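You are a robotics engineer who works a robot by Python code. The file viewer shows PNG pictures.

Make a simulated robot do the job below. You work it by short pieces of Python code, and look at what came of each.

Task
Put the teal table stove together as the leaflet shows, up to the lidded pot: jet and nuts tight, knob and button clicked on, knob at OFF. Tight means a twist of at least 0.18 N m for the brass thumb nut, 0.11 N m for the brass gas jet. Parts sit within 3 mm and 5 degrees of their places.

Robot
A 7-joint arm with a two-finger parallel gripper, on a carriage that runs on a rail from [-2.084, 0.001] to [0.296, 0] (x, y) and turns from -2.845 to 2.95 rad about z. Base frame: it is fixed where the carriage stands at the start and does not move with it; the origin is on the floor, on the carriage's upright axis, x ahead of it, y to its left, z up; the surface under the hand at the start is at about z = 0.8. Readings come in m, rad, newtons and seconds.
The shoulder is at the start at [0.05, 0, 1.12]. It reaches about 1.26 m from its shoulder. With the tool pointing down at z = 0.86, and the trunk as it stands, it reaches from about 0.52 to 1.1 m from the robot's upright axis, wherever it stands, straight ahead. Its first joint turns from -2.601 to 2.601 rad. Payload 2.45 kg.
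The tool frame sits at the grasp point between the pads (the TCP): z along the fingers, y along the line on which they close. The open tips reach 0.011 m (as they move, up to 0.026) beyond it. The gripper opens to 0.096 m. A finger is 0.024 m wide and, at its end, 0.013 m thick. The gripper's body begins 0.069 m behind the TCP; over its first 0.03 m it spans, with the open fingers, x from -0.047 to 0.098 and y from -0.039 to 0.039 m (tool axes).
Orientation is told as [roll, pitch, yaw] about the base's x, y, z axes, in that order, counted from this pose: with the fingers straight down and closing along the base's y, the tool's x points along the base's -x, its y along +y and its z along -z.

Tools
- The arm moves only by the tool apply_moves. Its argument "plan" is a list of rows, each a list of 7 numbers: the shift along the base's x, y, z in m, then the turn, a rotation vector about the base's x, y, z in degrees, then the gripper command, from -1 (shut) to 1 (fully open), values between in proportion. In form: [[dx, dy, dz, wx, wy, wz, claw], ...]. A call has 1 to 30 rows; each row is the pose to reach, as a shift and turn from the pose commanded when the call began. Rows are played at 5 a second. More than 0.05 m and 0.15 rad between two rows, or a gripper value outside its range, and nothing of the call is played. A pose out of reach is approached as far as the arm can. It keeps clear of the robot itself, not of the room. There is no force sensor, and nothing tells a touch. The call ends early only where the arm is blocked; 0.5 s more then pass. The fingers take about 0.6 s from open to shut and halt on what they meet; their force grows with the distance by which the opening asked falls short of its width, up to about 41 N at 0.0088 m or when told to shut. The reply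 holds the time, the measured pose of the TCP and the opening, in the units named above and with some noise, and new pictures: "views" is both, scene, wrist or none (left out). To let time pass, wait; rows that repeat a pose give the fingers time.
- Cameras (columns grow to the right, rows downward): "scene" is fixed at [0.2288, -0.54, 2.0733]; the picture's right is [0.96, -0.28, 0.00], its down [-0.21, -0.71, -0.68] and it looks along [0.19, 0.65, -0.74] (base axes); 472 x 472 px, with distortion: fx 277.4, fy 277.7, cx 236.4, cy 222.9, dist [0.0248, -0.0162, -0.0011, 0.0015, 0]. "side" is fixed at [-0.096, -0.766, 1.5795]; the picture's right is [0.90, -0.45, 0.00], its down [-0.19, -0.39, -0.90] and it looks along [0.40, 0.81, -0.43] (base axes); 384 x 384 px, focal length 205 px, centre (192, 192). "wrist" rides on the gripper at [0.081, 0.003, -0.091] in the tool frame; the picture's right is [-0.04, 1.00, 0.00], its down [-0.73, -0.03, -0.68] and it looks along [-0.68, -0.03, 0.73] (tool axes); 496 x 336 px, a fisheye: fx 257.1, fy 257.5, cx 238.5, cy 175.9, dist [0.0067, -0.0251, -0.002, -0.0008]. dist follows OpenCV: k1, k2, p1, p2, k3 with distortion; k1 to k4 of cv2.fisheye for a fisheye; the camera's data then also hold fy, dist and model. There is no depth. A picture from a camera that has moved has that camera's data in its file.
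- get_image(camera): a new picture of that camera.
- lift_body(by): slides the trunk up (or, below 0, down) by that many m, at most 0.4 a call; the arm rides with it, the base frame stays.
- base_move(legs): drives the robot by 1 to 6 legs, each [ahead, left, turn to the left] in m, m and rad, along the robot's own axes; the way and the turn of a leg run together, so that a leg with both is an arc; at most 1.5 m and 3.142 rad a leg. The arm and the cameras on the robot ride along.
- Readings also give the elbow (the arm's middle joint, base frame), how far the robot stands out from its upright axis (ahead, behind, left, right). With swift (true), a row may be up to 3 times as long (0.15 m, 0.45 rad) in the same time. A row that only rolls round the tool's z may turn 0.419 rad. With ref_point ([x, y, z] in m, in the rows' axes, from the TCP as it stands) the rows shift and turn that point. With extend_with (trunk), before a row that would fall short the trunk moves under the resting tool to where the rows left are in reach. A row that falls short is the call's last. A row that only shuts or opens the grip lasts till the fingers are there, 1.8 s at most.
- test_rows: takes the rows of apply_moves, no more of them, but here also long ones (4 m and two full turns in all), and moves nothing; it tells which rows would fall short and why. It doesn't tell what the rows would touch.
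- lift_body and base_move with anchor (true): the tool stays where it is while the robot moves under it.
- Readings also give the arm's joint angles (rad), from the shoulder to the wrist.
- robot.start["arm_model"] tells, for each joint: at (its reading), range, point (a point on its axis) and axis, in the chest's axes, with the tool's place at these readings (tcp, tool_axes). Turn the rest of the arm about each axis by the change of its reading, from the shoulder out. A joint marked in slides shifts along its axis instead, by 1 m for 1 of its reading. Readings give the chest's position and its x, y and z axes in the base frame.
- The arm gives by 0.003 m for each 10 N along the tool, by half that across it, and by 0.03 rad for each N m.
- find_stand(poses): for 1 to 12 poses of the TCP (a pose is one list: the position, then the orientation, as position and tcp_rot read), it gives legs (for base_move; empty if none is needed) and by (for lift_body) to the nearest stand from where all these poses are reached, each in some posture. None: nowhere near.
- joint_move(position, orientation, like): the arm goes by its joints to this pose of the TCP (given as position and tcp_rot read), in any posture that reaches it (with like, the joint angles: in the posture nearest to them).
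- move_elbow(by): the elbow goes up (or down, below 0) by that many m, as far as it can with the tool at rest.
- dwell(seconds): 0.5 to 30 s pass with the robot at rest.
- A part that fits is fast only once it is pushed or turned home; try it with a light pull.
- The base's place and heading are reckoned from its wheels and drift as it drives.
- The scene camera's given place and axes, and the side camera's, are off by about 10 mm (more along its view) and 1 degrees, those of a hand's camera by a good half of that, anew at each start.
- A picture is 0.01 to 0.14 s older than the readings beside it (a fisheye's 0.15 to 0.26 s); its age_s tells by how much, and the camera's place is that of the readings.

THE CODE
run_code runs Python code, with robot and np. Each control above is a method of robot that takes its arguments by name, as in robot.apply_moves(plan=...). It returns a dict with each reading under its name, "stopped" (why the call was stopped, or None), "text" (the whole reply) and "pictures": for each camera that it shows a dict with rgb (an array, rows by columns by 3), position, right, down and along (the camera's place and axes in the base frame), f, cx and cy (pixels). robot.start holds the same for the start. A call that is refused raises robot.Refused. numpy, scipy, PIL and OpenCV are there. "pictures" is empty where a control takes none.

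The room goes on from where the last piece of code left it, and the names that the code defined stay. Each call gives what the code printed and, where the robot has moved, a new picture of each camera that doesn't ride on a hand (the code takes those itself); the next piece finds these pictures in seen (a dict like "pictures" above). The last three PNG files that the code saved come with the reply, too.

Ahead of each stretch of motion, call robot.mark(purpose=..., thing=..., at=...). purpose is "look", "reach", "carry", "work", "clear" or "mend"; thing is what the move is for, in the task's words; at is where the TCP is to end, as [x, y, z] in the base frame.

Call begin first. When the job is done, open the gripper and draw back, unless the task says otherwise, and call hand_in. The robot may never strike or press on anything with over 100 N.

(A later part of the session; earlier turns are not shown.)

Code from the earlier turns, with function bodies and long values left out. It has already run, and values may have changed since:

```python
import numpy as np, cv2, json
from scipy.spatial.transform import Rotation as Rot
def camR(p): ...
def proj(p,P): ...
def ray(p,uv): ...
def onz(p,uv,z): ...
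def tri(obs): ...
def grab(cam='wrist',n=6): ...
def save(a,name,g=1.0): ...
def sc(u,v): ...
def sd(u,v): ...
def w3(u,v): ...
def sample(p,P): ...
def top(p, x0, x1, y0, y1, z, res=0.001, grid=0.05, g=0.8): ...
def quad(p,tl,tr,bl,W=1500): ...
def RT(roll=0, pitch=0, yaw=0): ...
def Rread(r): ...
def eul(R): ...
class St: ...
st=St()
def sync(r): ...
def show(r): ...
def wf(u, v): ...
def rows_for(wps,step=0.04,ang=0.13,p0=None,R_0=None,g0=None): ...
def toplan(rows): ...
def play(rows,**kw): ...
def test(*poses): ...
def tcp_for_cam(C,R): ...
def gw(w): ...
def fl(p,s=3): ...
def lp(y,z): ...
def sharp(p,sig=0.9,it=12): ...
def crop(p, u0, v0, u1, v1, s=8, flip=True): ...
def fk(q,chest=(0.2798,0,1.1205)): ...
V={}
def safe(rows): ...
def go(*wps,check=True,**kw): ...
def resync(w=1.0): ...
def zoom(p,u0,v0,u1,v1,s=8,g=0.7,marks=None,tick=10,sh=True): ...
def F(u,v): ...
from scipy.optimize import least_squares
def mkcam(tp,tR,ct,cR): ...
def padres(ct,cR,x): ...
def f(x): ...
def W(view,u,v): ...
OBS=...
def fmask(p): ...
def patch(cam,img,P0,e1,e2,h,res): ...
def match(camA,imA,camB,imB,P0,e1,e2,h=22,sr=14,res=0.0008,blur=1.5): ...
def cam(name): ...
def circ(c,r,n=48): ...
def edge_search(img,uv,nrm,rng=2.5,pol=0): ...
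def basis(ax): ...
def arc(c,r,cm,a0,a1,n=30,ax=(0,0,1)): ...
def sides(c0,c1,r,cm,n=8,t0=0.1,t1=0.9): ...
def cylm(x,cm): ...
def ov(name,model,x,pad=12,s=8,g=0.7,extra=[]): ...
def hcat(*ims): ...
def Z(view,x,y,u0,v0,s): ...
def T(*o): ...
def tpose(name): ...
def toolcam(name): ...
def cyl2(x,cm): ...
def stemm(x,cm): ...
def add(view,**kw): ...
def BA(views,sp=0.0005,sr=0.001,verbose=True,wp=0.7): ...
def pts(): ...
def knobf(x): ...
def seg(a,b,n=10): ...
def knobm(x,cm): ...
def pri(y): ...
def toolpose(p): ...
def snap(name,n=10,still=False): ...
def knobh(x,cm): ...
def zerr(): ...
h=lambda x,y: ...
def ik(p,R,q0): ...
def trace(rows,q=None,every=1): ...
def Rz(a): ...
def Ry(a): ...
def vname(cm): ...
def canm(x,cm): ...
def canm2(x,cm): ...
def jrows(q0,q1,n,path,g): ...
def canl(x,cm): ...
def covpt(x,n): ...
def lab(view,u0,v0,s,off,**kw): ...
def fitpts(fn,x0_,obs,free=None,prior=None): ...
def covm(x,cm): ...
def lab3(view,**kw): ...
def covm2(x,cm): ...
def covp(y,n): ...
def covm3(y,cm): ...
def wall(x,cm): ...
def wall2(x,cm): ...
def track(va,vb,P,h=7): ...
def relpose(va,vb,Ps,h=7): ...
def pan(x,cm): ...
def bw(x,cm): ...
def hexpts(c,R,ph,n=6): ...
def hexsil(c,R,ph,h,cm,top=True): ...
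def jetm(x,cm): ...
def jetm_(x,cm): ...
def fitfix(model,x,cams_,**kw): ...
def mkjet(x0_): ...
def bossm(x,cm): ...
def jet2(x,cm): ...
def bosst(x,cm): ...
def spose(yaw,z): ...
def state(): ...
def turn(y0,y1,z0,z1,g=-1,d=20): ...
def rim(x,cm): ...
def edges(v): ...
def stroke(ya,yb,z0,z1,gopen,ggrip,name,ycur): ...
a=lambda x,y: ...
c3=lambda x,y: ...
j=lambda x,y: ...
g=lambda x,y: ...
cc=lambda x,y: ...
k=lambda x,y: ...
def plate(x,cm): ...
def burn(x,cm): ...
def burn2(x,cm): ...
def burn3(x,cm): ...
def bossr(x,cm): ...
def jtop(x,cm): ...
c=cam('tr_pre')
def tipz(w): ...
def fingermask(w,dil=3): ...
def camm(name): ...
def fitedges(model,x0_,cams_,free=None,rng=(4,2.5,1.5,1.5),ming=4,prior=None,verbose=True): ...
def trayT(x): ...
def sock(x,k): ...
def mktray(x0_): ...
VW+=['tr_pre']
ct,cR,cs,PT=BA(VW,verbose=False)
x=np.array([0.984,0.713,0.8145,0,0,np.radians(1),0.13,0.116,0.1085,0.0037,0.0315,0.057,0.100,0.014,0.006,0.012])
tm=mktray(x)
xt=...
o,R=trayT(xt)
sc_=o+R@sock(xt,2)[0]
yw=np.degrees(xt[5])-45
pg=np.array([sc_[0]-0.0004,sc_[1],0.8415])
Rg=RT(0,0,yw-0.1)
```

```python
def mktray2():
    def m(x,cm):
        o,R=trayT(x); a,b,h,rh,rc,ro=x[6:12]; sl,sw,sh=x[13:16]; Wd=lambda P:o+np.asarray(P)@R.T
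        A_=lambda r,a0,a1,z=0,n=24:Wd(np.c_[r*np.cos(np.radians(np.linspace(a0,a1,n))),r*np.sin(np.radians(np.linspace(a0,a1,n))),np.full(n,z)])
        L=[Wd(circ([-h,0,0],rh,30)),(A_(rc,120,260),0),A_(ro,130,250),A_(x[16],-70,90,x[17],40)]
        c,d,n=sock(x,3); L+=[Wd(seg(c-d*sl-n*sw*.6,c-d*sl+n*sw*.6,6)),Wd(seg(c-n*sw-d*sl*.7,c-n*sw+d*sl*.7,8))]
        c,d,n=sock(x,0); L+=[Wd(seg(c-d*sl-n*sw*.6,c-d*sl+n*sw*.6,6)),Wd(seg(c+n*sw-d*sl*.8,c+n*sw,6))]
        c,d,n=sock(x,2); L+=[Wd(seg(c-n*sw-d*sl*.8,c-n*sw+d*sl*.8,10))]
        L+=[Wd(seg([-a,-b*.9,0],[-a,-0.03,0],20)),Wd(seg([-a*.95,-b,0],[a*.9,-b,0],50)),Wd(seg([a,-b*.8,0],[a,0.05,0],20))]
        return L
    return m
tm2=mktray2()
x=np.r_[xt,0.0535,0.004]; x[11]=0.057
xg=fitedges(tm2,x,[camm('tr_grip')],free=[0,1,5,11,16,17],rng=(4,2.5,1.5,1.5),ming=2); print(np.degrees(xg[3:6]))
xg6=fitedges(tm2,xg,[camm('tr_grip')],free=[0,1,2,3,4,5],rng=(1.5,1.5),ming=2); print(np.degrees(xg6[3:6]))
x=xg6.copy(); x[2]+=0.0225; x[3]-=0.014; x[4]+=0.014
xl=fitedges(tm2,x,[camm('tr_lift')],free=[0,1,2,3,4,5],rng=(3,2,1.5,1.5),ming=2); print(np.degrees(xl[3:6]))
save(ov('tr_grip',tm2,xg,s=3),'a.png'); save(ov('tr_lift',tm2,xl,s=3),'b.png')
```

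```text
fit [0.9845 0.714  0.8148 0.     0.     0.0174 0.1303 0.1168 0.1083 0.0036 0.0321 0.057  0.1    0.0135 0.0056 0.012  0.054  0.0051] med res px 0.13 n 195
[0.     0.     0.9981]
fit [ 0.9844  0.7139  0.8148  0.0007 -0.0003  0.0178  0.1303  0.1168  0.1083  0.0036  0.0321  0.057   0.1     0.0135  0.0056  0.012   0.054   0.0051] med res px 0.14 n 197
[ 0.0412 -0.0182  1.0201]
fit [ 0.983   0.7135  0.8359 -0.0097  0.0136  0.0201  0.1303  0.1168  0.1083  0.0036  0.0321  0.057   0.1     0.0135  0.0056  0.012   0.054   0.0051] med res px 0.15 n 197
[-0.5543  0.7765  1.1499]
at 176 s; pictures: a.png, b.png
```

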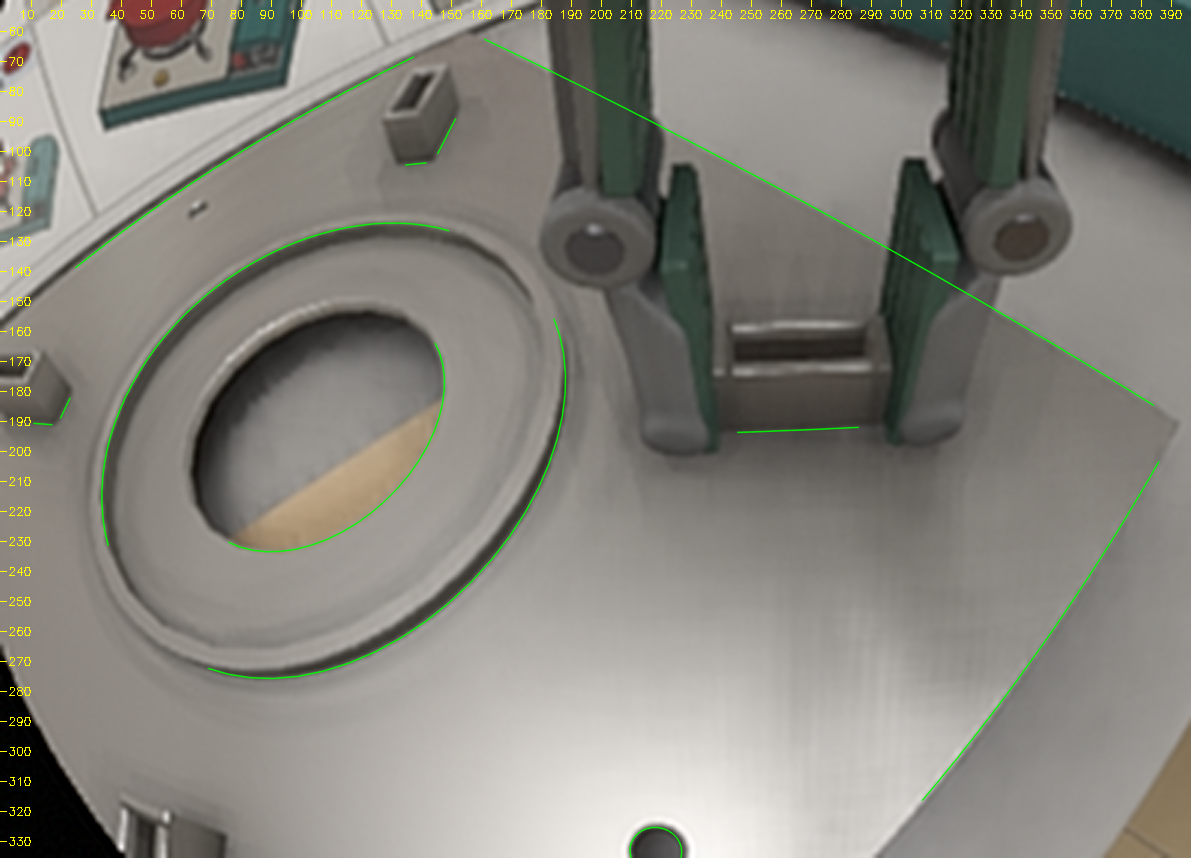

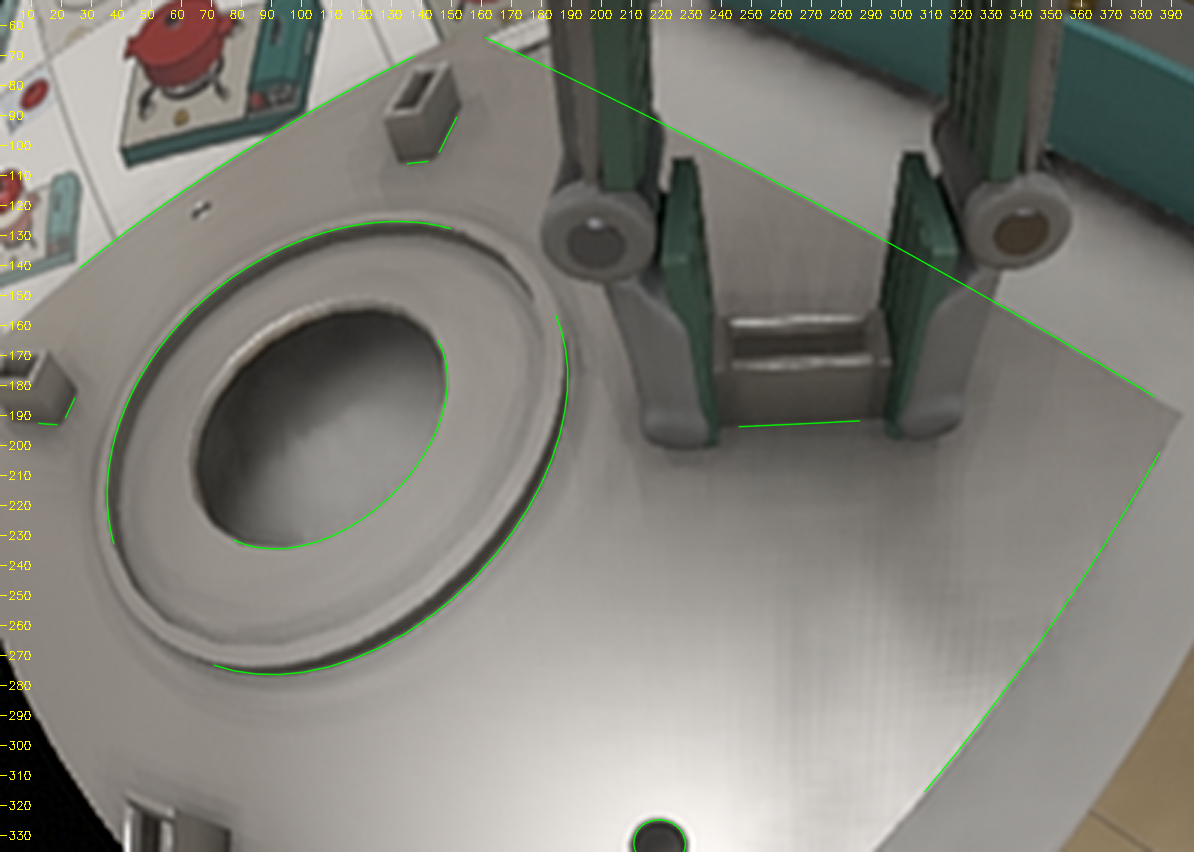

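```python
def post(x,cm):
    c0=np.array([x[0],x[1],0.8135]); c1=np.array([x[0],x[1],x[3]])
    return sides(c0,c1,x[2],cm,n=10,t0=0.45,t1=0.92)+[arc(c1,x[2]-0.0003,cm,-70,70,14)]
RV=['A','bu_hov','sh_hov','cov_hov','can_hov','kn_hov2','btn_in','tr_pre']; FV=['jet_hov','kn_hov2','btn_in','btn_hov','B']
xr=fitedges(post,[1.095,0.3638,0.008,0.853],[cam(v) for v in RV],rng=(2,1.5,1.5),ming=3)
xf=fitedges(post,[0.879,0.3652,0.008,0.853],[cam(v) for v in FV],rng=(2,1.5,1.5),ming=3)
ex=lambda x:[seg([x[0],x[1],x[3]],[x[0],x[1],0.871],2)]
save(np.vstack([cv2.resize(i,(1600,int(i.shape[0]*1600/i.shape[1]))) for i in (hcat(*[ov(v,post,xr,s=7,pad=6,extra=ex(xr)) for v in RV[:7]]),hcat(*[ov(v,post,xf,s=7,pad=6,extra=ex(xf)) for v in FV]))]),'a.png')
print((xr[:2]+xf[:2])/2,np.degrees(np.arctan2(xr[1]-xf[1],xr[0]-xf[0])))
```

```text
fit [1.0942 0.3638 0.008  0.8526] med res px 0.20 n 264
fit [0.8785 0.3644 0.0078 0.8528] med res px 0.17 n 168
[0.9864 0.3641] -0.16690601895606103
at 176 s; pictures: a.png
```

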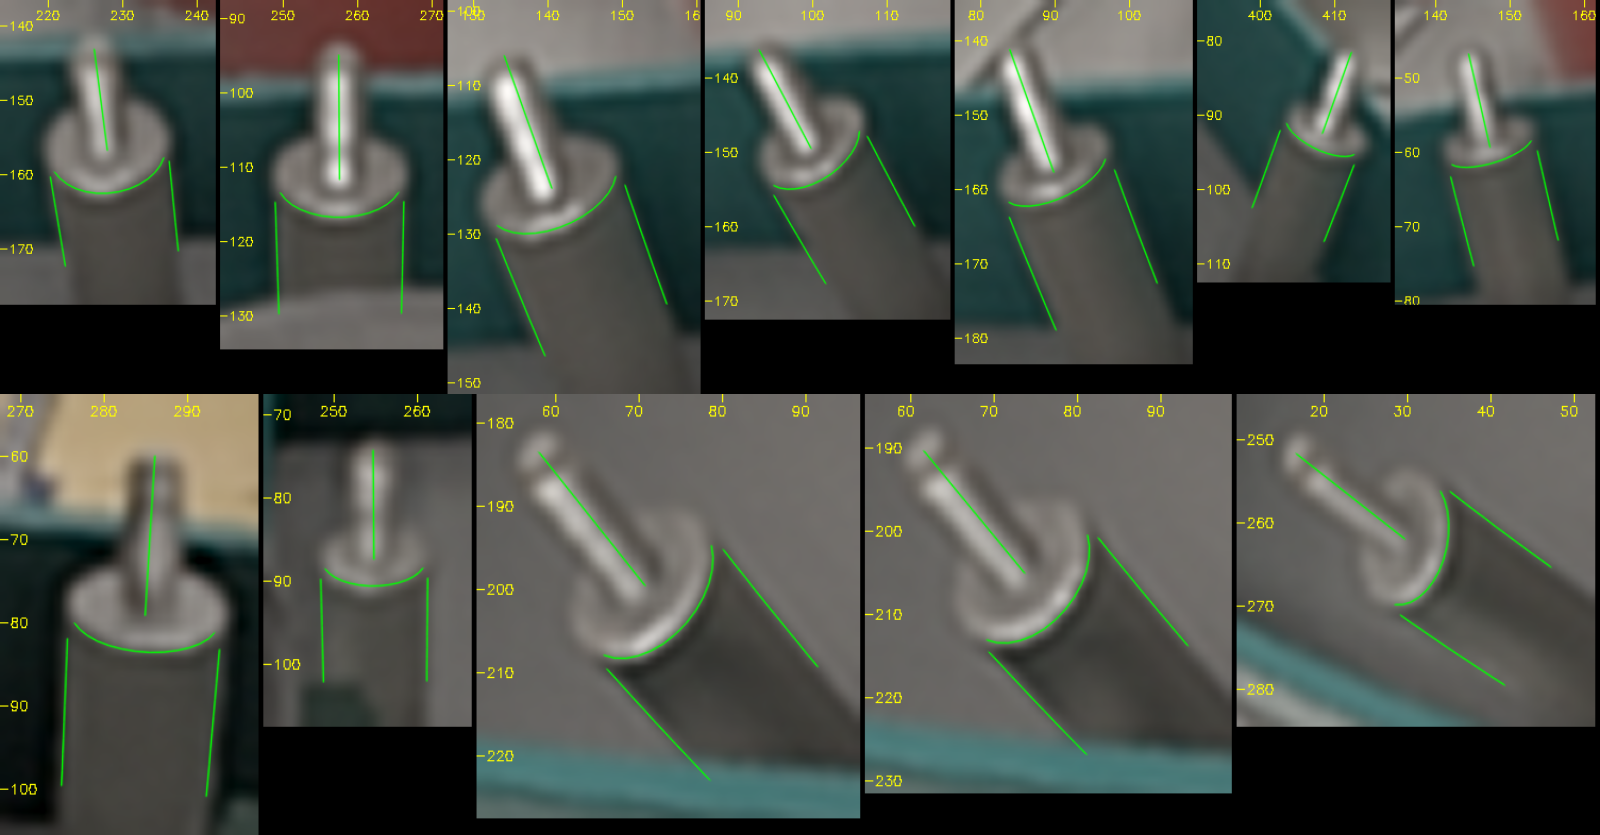

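```python
TC=np.array([0.9865,0.3642,0.856]); TR=Rz(-0.2)
def tray_cmd(xl,view,ztop):
    """commanded pose that takes the plate, as seen in view, to its place at height ztop"""
    o,R=trayT(xl); M=TR@R.T; tp,tR=tpose(view); v=V[view]
    tp2=np.r_[TC[:2],ztop]+M@(tp-o)
    return v['cp']+(tp2-tp),M@v['cR']
ph,Rh=tray_cmd(xl,'tr_lift',0.8805); print(ph,eul(Rh))
r=go((pg+[0,-0.003,0.075],Rh,-1,0.017),([ph[0],0.58,0.928],Rh,-1,0.025),([ph[0],ph[1]+0.04,0.928],Rh,-1,0.035),(ph+[0,0.008,0.014],Rh,-1,0.02),(ph,Rh,-1,0.01))
snap('tr_hov',still=True)
x=xl.copy(); x[:6]=[*TC[:2],0.8805,0,0,np.radians(-0.2)]
xh=fitedges(tm2,x,[camm('tr_hov')],free=[0,1,2,3,4,5],rng=(4,3,2,1.5,1.5),ming=2); print(np.degrees(xh[3:6]))
save(ov('tr_hov',tm2,xh,s=3),'a.png'); save(fl(sharp(V['tr_hov'])),'b.png',0.7)
```

```text
[0.9158 0.2937 0.9094] [  0.9413  -0.1555 -45.3024]
t 180.0 cmd [0.9158 0.2937 0.9094] err mm [ 0.2  1.1 -0. ] deg [-0.27  0.01  0.32] grip 0.0289 q [-0.424, 1.58, 0.126, 0.126, -0.002, -1.566, 1.211] 
tr_hov tool [0.9163 0.2951 0.9091] [  0.72  -0.35 -44.99] - cmd mm [ 0.5  1.4 -0.3] [-0.29  0.02  0.31]
fit [ 0.9875  0.3662  0.8806 -0.0042 -0.0047 -0.0004  0.1303  0.1168  0.1083  0.0036  0.0321  0.057   0.1     0.0135  0.0056  0.012   0.054   0.0051] med res px 0.15 n 193
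[-0.2415 -0.2674 -0.0211]
at 181 s; pictures: scene, side, a.png, b.png
```

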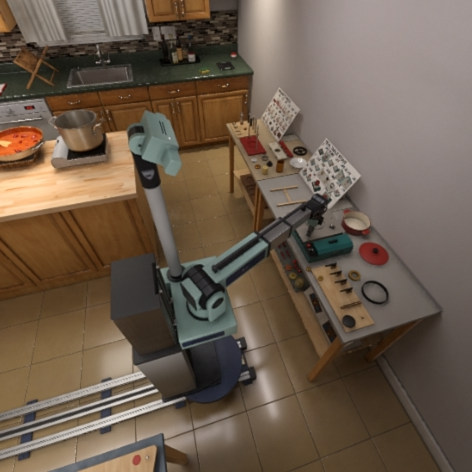

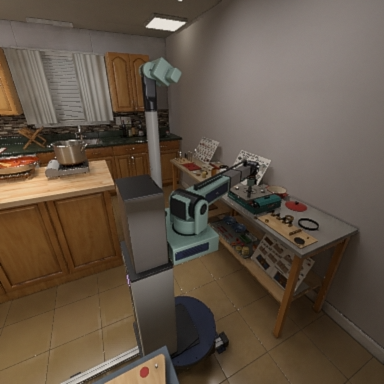

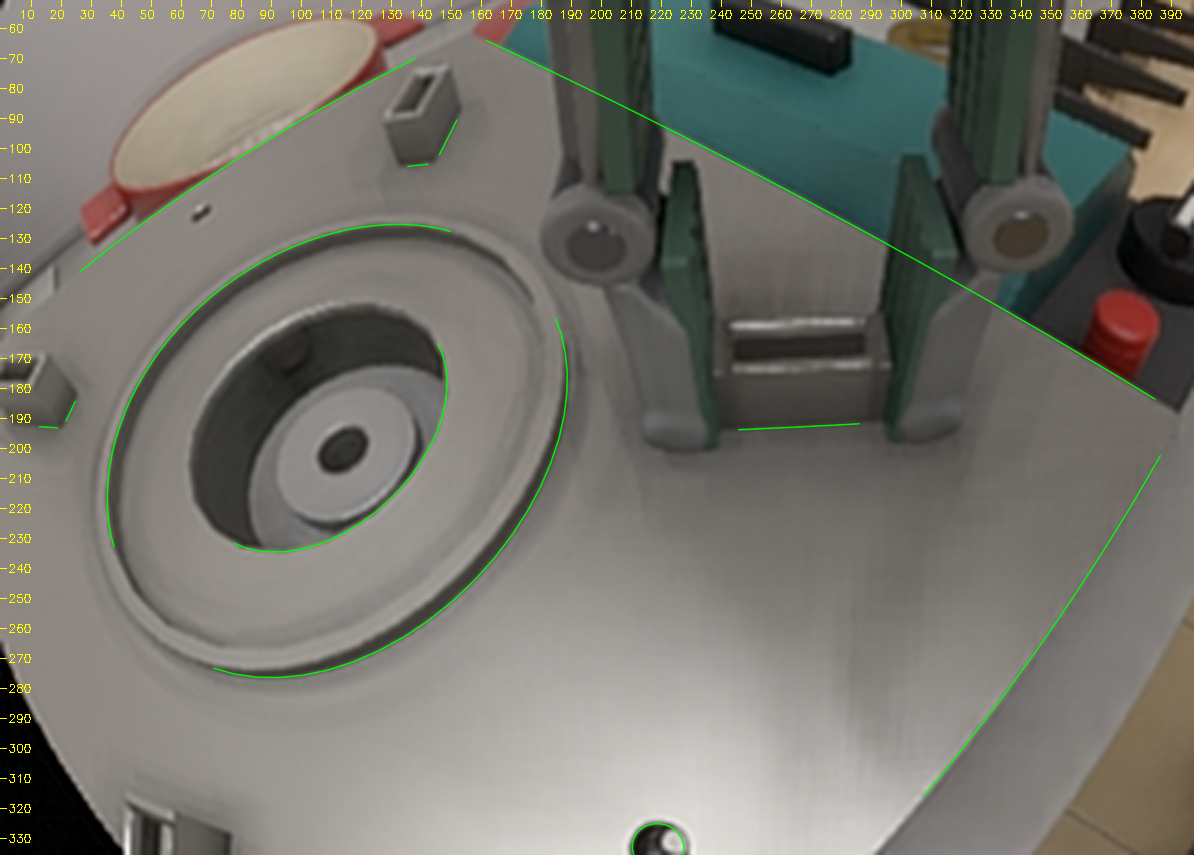

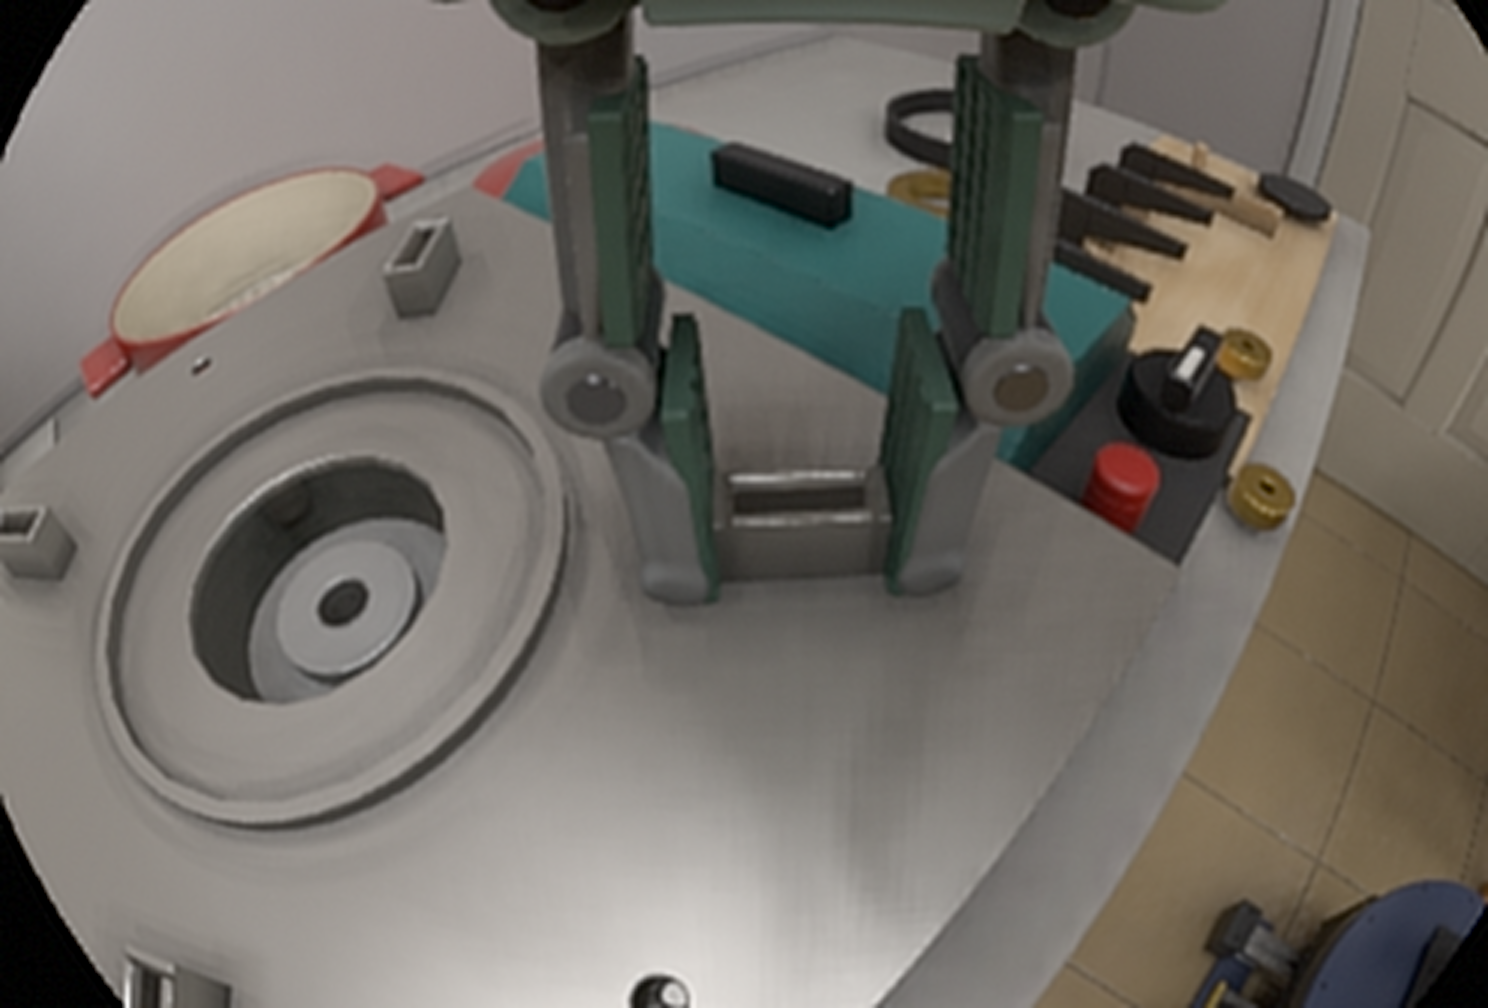

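```python
print(st.p, eul(st.R), st.g)
print(xh, TC)
print(list(V.keys()))
print(list(VW) if not isinstance(VW,dict) else list(VW.keys()))
```

```text
[0.9158 0.2937 0.9094] [  0.9413  -0.1555 -45.3024] -1.0
[ 0.9875  0.3662  0.8806 -0.0042 -0.0047 -0.0004  0.1303  0.1168  0.1083  0.0036  0.0321  0.057   0.1     0.0135  0.0056  0.012   0.054   0.0051] [0.9865 0.3642 0.856 ]
['W2', 'W3', 'W0', 'W1', 'A', 'B', 'C', 'btn_grip', 'btn_hov', 'btn_in', 'btn_in2', 'btn_press', 'btn_pull', 'kn_hov', 'kn_grip', 'kn_hov2', 'kn_press', 'kn_pull', 'kn_done', 'can_pre', 'can_grip', 'can_hov', 'can_in', 'can_done', 'cov_pre', 'cov_grip', 'cov_hov', 'cov_in', 'cov_in2', 'cov_in3', 'cov_in4', 'jet_grip', 'jet_hov', 'jet_in', 'jet_t1', 'jet_t2', 'jet_t3', 'jet_pull', 'jet_s2', 'jet_s3', 'jet_s4', 'jet_s5', 'jet_s6', 'jet_f0', 'jet_f1', 'jet_done', 'sh_pre', 'sh_grip', 'sh_hov', 'sh_in', 'sh_done', 'bu_pre', 'bu_grip', 'bu_hov', 'bu_in', 'bu_done', 'tr_pre', 'tr_grip', 'tr_lift', 'tr_hov']
['W0', 'W1', 'W2', 'W3', 'A', 'B', 'C', 'btn_hov', 'btn_grip', 'btn_in', 'kn_hov', 'kn_hov2', 'can_hov', 'can_done', 'cov_pre', 'cov_hov', 'cov_in', 'jet_hov', 'jet_grip', 'sh_pre', 'bu_hov', 'sh_hov', 'tr_pre']
at 181 s; pictures: none, as the robot has not moved
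```

```python
save(cv2.resize(fl(sharp(V['tr_hov'])),None,fx=3,fy=3,interpolation=cv2.INTER_CUBIC),'a.png',0.7)
print(OBS.keys())
```

```text
dict_keys(['stemL', 'stemR', 'jetstud', 'rearstud', 'nut1', 'nut2', 'brl', 'bfl', 'bodyRL', 'bodyRR', 'lidknob', 'trayhole', 'jettop', 'button', 'leafBR', 'traycorner', 'L0', 'L1', 'L2', 'L3', 'L4', 'L5', 'L6', 'L7', 'L8', 'L9', 'L10', 'L11', 'L12', 'L13', 'L14', 'L15', 'L16', 'L17', 'L18', 'L19', 'L20', 'L21', 'L22', 'L23', 'L24', 'L25', 'L26', 'L27', 'L28', 'L29', 'L30', 'panFR', 'panRR', 'panFL', 'O', 'frontstud', 'bfr', 'k1', 'k2', 'stopL', 'stopR', 'stopLfoot', 'ribFL_top', 'ribFR_top', 'ribNR_top', 'ribNL_foot', 'ribFL_foot', 'forkR_rearout', 'forkR_rearin', 'forkL_rearin', 'forkL_rearout', 'cutR_near_out', 'cutR_near_in', 'cutR_far_out', 'cutR_far_low', 'cutL_far_in', 'cutL_far_out', 'cutL_far_low', 'bayRR_in', 'bayRL_in', 'boss', 'fhole'])
at 181 s; pictures: none, as the robot has not moved
```

View a.png

```text
The path a.png is not an absolute path, it should start with `/`. Maybe you meant /a.png?
```

```python
save(fl(sharp(V['tr_hov'])),'a.png',0.7)
save(seen['scene']['rgb'],'b.png') if 'seen' in globals() and 'scene' in seen else None
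```

```text
at 181 s; pictures: a.png, b.png
```

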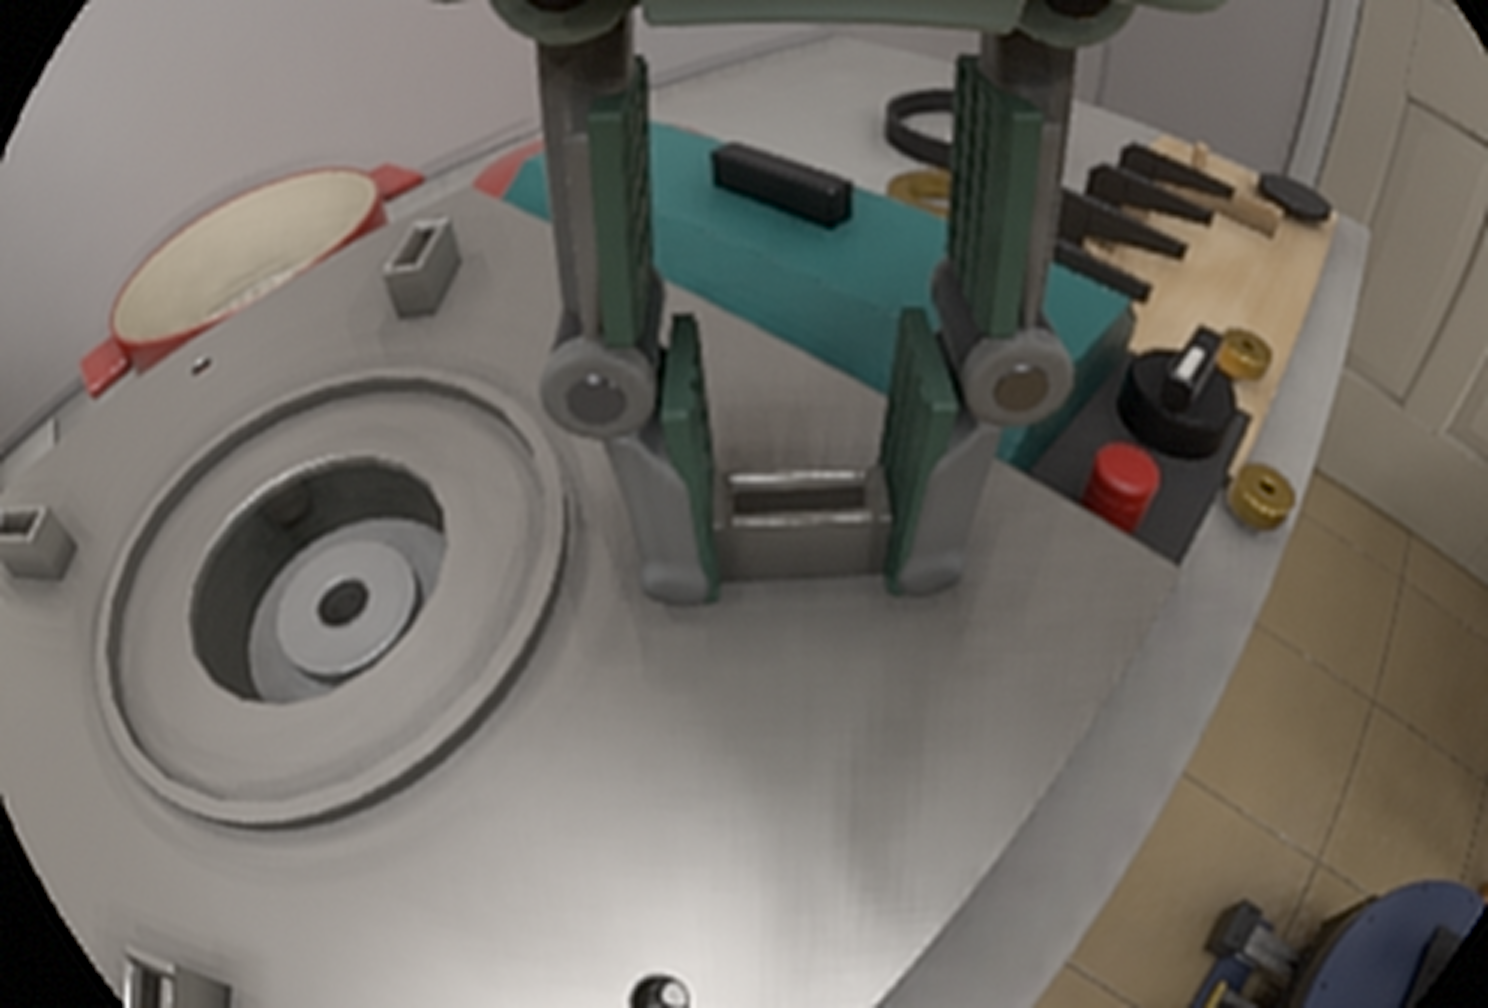

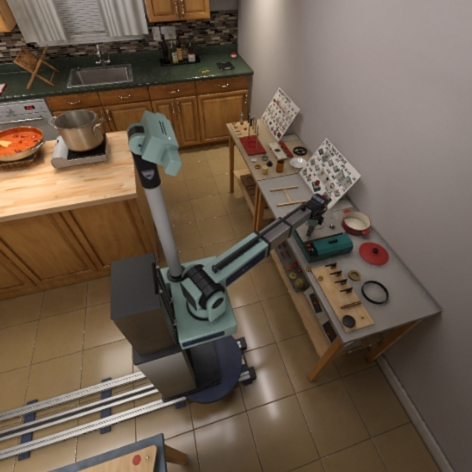

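```python
c=cam('tr_hov')
for k,uv,P in [('burner',(343,601),[0.9867,0.3642,0.8665]),('nut1',(1250,347),PT['nut1']),('nut2',(1268,488),PT['nut2']),('bfr',(1336,210),PT['bfr'])]:
    q=(np.array([495,335])-proj(c,np.array([P],float))[0]+.5)*3-.5
    print(k,uv,np.round(q,1))
add('tr_hov',nut1=(1250,347),nut2=(1268,488),bfr=(1336,210))
VW2=VW+['tr_hov']
ct,cR,cs,PT=BA(VW2,verbose=False); VW=VW2
print(tpose('tr_hov')[0]-V['tr_hov']['cp'])
xh2=fitedges(tm2,xh,[camm('tr_hov')],free=[0,1,2,3,4,5],rng=(2,1.5,1.5),prior=lambda y:np.r_[(y[2]-xh[2])/0.0003,(y[3:5]-xh[3:5])/0.002])
print(xh2[:3],np.degrees(xh2[3:6]))
c=cam('tr_hov')
ex=[circ([0.8785,0.3646,0.8705],0.0025,20),circ([0.9867,0.3642,0.8665],0.018,40),circ([0.9867,0.3642,0.8665],0.006,40),circ([0.9867,0.3642,0.8605],0.029,40),circ([1.0945,0.3638,0.8705],0.0025,20)]
save(hcat([zoom(c,200,310,240,336,14,marks=ex+[l[0] if isinstance(l,tuple) else l for l in tm2(xh2,c)]),zoom(c,55,145,155,240,8,marks=ex)]),'a.png')
print(tray_cmd(xh2,'tr_hov',0.875)[0],eul(tray_cmd(xh2,'tr_hov',0.875)[1]))
print(tray_cmd(xh,'tr_hov',0.875)[0],eul(tray_cmd(xh,'tr_hov',0.875)[1]))
```

```text
burner (343, 601) [344.5 603.2]
nut1 (1250, 347) [1248.9  344.1]
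nut2 (1268, 488) [1268.2  487.5]
bfr (1336, 210) [1337.1  215.3]
[ 0.0005  0.0013 -0.0003]
fit [ 0.9876  0.3662  0.8806 -0.0042 -0.0046 -0.0007  0.1303  0.1168  0.1083  0.0036  0.0321  0.057   0.1     0.0135  0.0056  0.012   0.054   0.0051] med res px 0.15 n 193
[0.9876 0.3662 0.8806] [-0.2393 -0.2662 -0.0388]
Traceback (most recent call last):
  File "code94", line 13, in <module>
    save(hcat([zoom(c,200,310,240,336,14,marks=ex+[l[0] if isinstance(l,tuple) else l for l in tm2(xh2,c)]),zoom(c,55,145,155,240,8,marks=ex)]),'a.png')
         ~~~~^^^^^^^^^^^^^^^^^^^^^^^^^^^^^^^^^^^^^^^^^^^^^^^^^^^^^^^^^^^^^^^^^^^^^^^^^^^^^^^^^^^^^^^^^^^^^^^^^^^^^^^^^^^^^^^^^^^^^^^^^^^^^^^^^^
  File "code17", line 57, in hcat
    H=max(i.shape[0] for i in ims); return np.hstack([np.pad(i,((0,H-i.shape[0]),(0,4),(0,0))) for i in ims])
  File "code17", line 57, in <genexpr>
    H=max(i.shape[0] for i in ims); return np.hstack([np.pad(i,((0,H-i.shape[0]),(0,4),(0,0))) for i in ims])
          ^^^^^^^
AttributeError: 'list' object has no attribute 'shape'
at 181 s; pictures: none, as the robot has not moved
```

```python
save(hcat(zoom(c,200,310,240,336,14,marks=ex+[l[0] if isinstance(l,tuple) else l for l in tm2(xh2,c)]),zoom(c,55,145,155,240,8,marks=ex)),'a.png')
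print(tray_cmd(xh2,'tr_hov',0.875)[0],eul(tray_cmd(xh2,'tr_hov',0.875)[1]))
print(tray_cmd(xh,'tr_hov',0.875)[0],eul(tray_cmd(xh,'tr_hov',0.875)[1]))
```

```text
[0.9147 0.2918 0.9038] [  0.9206   0.2018 -45.4631]
[0.9148 0.2917 0.9039] [  0.9212   0.2042 -45.4807]
at 181 s; pictures: a.png
```

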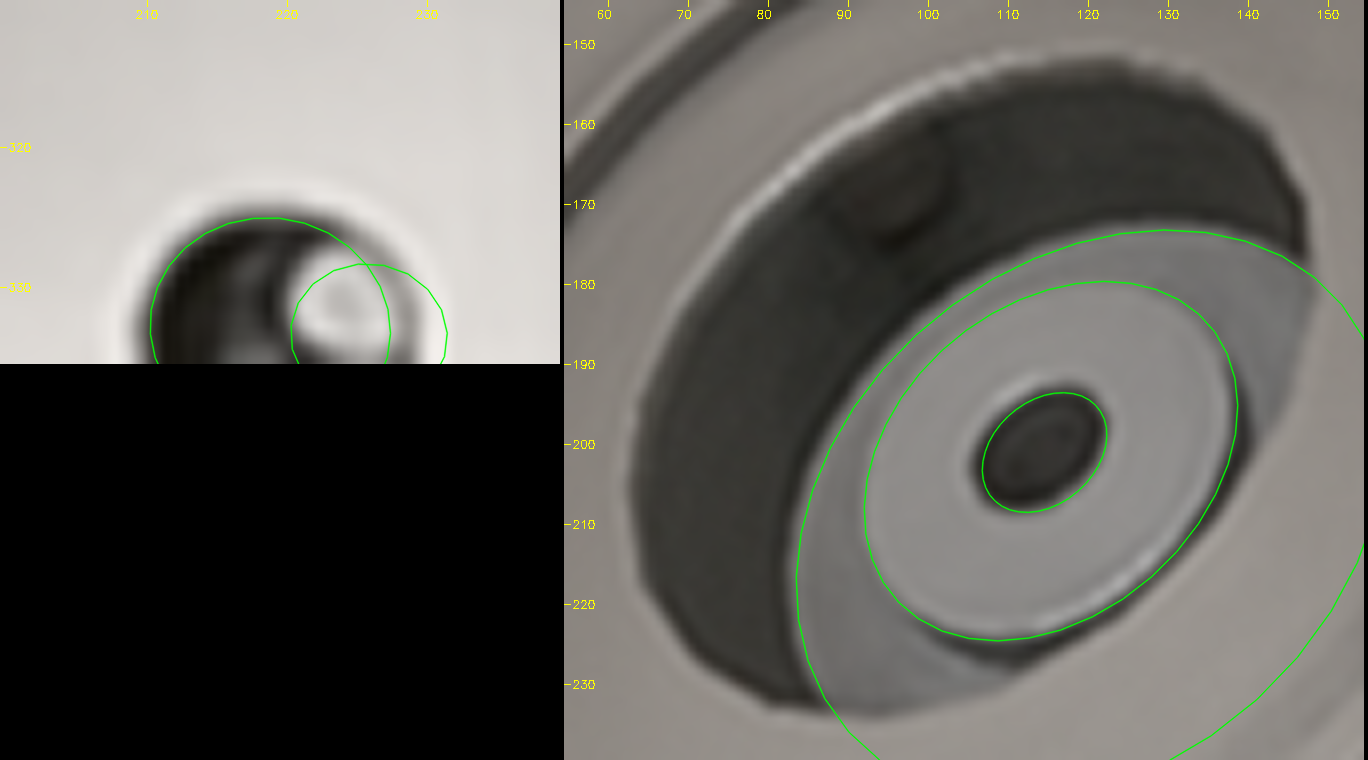

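```python
ph,Rh=tray_cmd(xh2,'tr_hov',0.8745)
robot.mark(purpose='carry',thing='top plate',at=list(map(float,tray_cmd(xh2,'tr_hov',0.856)[0])))
go((ph,Rh,-1,0.004)); snap('tr_hov2',still=True); state()
c=camm('tr_hov2')
x0=xh2.copy(); x0[:3]=[0.9865,0.3642,0.8745]; x0[3:6]=[0,0,np.radians(-0.2)]
xh3=fitedges(tm2,x0,[c],free=[0,1,2,3,4,5],rng=(3,2,1.5),prior=lambda y:np.r_[(y[2]-x0[2])/0.0003,(y[3:5]-x0[3:5])/0.002])
print(xh3[:3],np.degrees(xh3[3:6]))
save(hcat(zoom(c,200,310,240,336,14,marks=ex+[l[0] if isinstance(l,tuple) else l for l in tm2(xh3,c)]),zoom(c,55,105,155,240,6,marks=ex)),'a.png')
save(fl(sharp(V['tr_hov2'])),'b.png',0.7)
```

```text
t 181.5 cmd [0.9147 0.2918 0.9033] err mm [-0.3  1.  -0.3] deg [-0.06 -0.06 -0.09] grip 0.0289 q [-0.419, 1.571, 0.126, 0.124, 0.007, -1.557, 1.215] 
tr_hov2 tool [0.9162 0.2932 0.9031] [  0.88   0.14 -45.56] - cmd mm [ 1.5  1.4 -0.2] [-0.07 -0.02 -0.09]
   z 0.9034  dxyz [1.8 0.9 0.1] lag deg [-0.1  -0.04 -0.13] q7 1.215
fit [ 0.9881  0.3641  0.8748  0.0008 -0.0003 -0.012   0.1303  0.1168  0.1083  0.0036  0.0321  0.057   0.1     0.0135  0.0056  0.012   0.054   0.0051] med res px 0.16 n 191
[0.9881 0.3641 0.8748] [ 0.0487 -0.0148 -0.6873]
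at 182 s; pictures: scene, side, a.png, b.png
```

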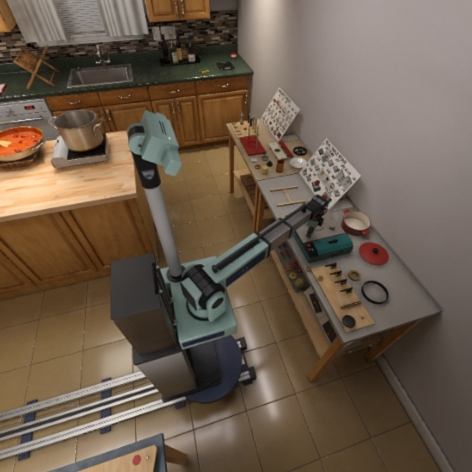

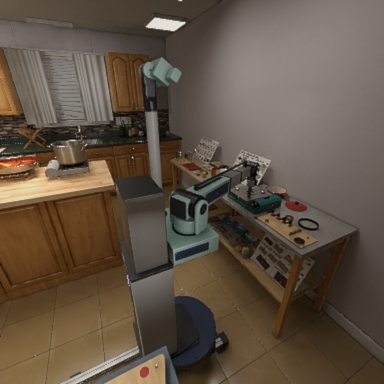

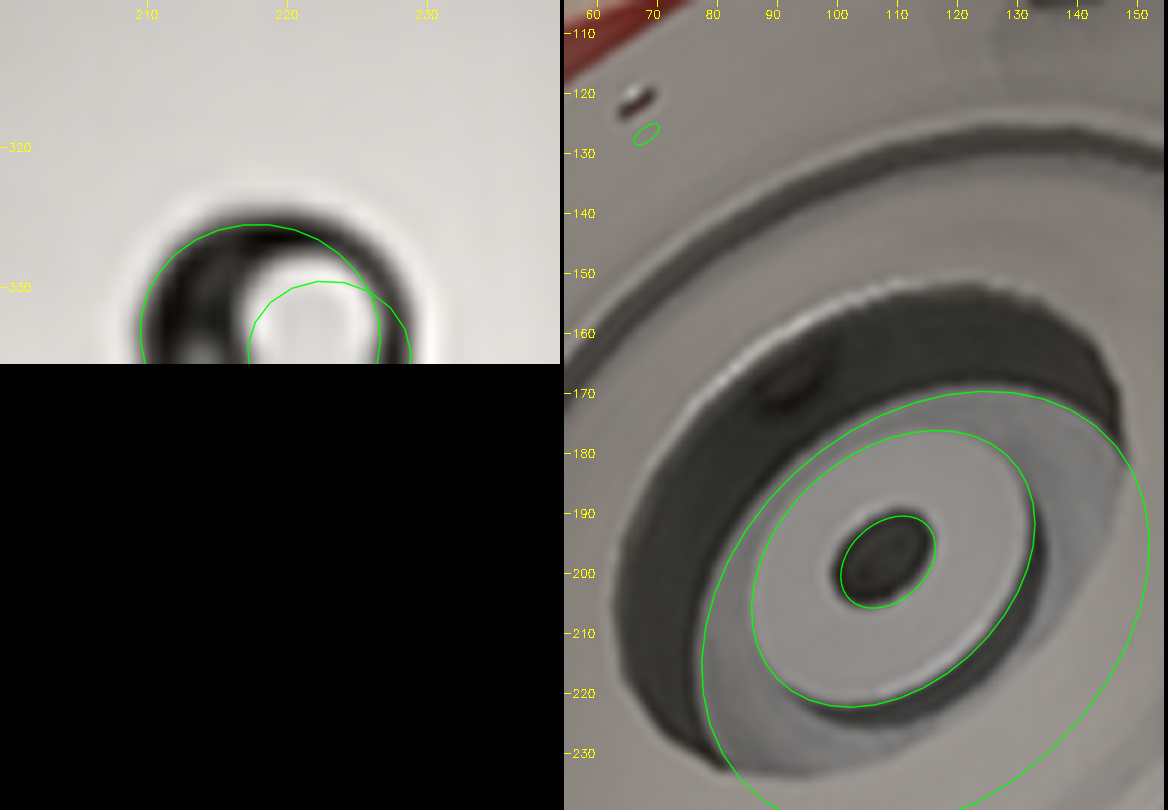

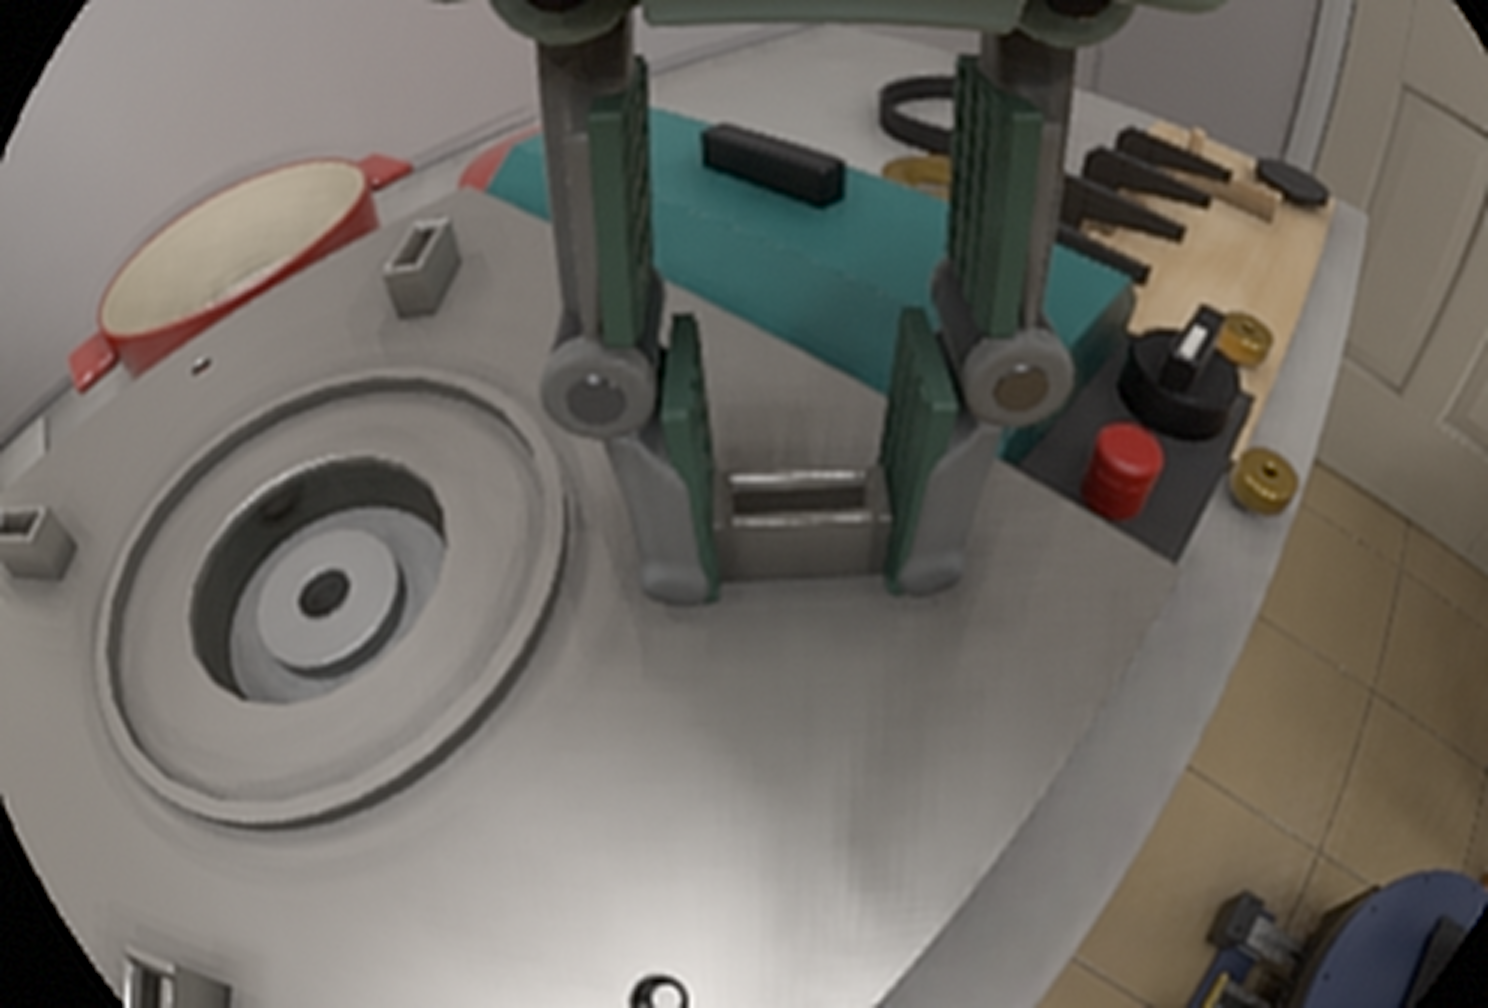

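```python
c=cam('tr_hov2')
for k,uv,P in [('burner',(324,593),[0.9867,0.3642,0.8665]),('nut1',(1250,330),PT['nut1']),('nut2',(1271,470),PT['nut2']),('bfr',(1336,198),PT['bfr'])]:
    q=(np.array([495,335])-proj(c,np.array([P],float))[0]+.5)*3-.5
    print(k,uv,np.round(q,1))
save(hcat(zoom(c,395,95,445,180,9),zoom(c,370,30,460,80,8)),'a.png')
def tray_in(view,x,view0):
    o,R=trayT(x); tp0,tR0=tpose(view0); tp,tR=tpose(view); M=tR@tR0.T
    y=x.copy(); y[:3]=tp+M@(o-tp0); y[3:6]=Rot.from_matrix(M@R).as_euler('xyz'); return y
y=tray_in('tr_hov2',xh2,'tr_hov'); print(y[:3],np.degrees(y[3:6]))
o,R=trayT(y); print(o+R@[-0.1083,0,0],o+R@[0.1083,0,0])
```

```text
burner (324, 593) [326.2 595.1]
nut1 (1250, 330) [1249.   327.6]
nut2 (1271, 470) [1270.9  471.7]
bfr (1336, 198) [1334.6  200.2]
[0.988  0.3639 0.8748] [ 0.2118 -0.0364 -0.5886]
[0.8797 0.365  0.8748] [1.0963 0.3628 0.8749]
at 182 s; pictures: a.png
```

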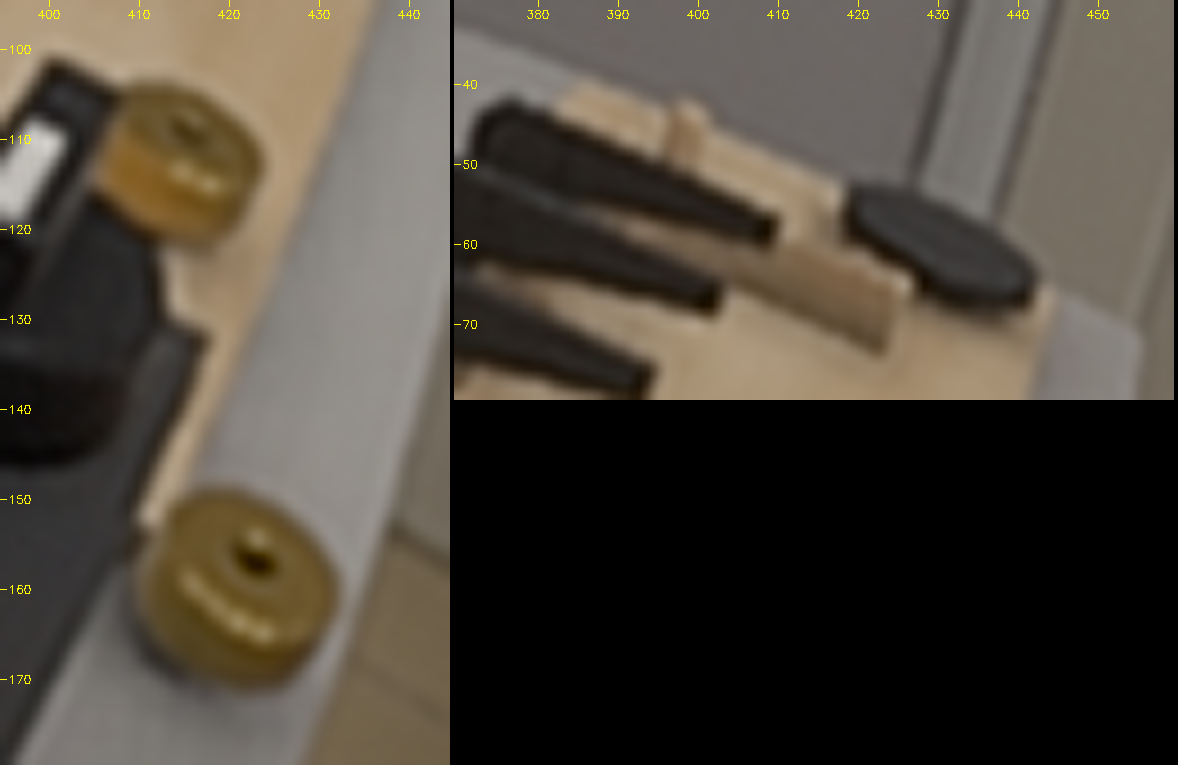

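```python
Ps=[np.array(p) for p in [[0.9867,0.3642,0.8665],PT['nut1'],PT['nut2'],[0.8784,0.2249,0.8775],[0.878,0.179,0.8825],[1.03,0.20,0.896],[0.985,0.20,0.896],[0.887,-0.19,0.815],[1.15,-0.07,0.818],[1.232,0.235,0.87],[1.25,0.405,0.87]]]
c=cam('tr_hov')
save(zoom(c,0,0,496,336,3,marks=[p[None] for p in Ps],tick=50),'a.png')
tp2,tR2=relpose('tr_hov','tr_hov2',Ps,h=6)
o,R=trayT(xh2); tp0,tR0=tpose('tr_hov'); M=tR2@tR0.T
o2=tp2+M@(o-tp0); R2=M@R
print(tp2-st.p,o2,np.degrees(Rot.from_matrix(R2).as_euler('xyz')),o2+R2@[-0.1083,0,0],o2+R2@[0.1083,0,0])
```

```text
res [-0.02 -0.03  0.05  0.11 -0.11 -0.04 -0.18 -0.04  0.08  0.03  0.   -0.08  0.21 -0.01  0.43  0.   -0.26 -0.04  0.09  0.08 -0.09  0.13] q [0.06 0.14 0.11 0.12 0.13 0.09 0.07 0.13 0.05 0.07 0.14]
[ 0.0013  0.0013 -0.0003] [0.9877 0.3638 0.8748] [ 0.2095 -0.0997 -0.5251] [0.8794 0.3648 0.8746] [1.096  0.3628 0.875 ]
at 182 s; pictures: a.png
```

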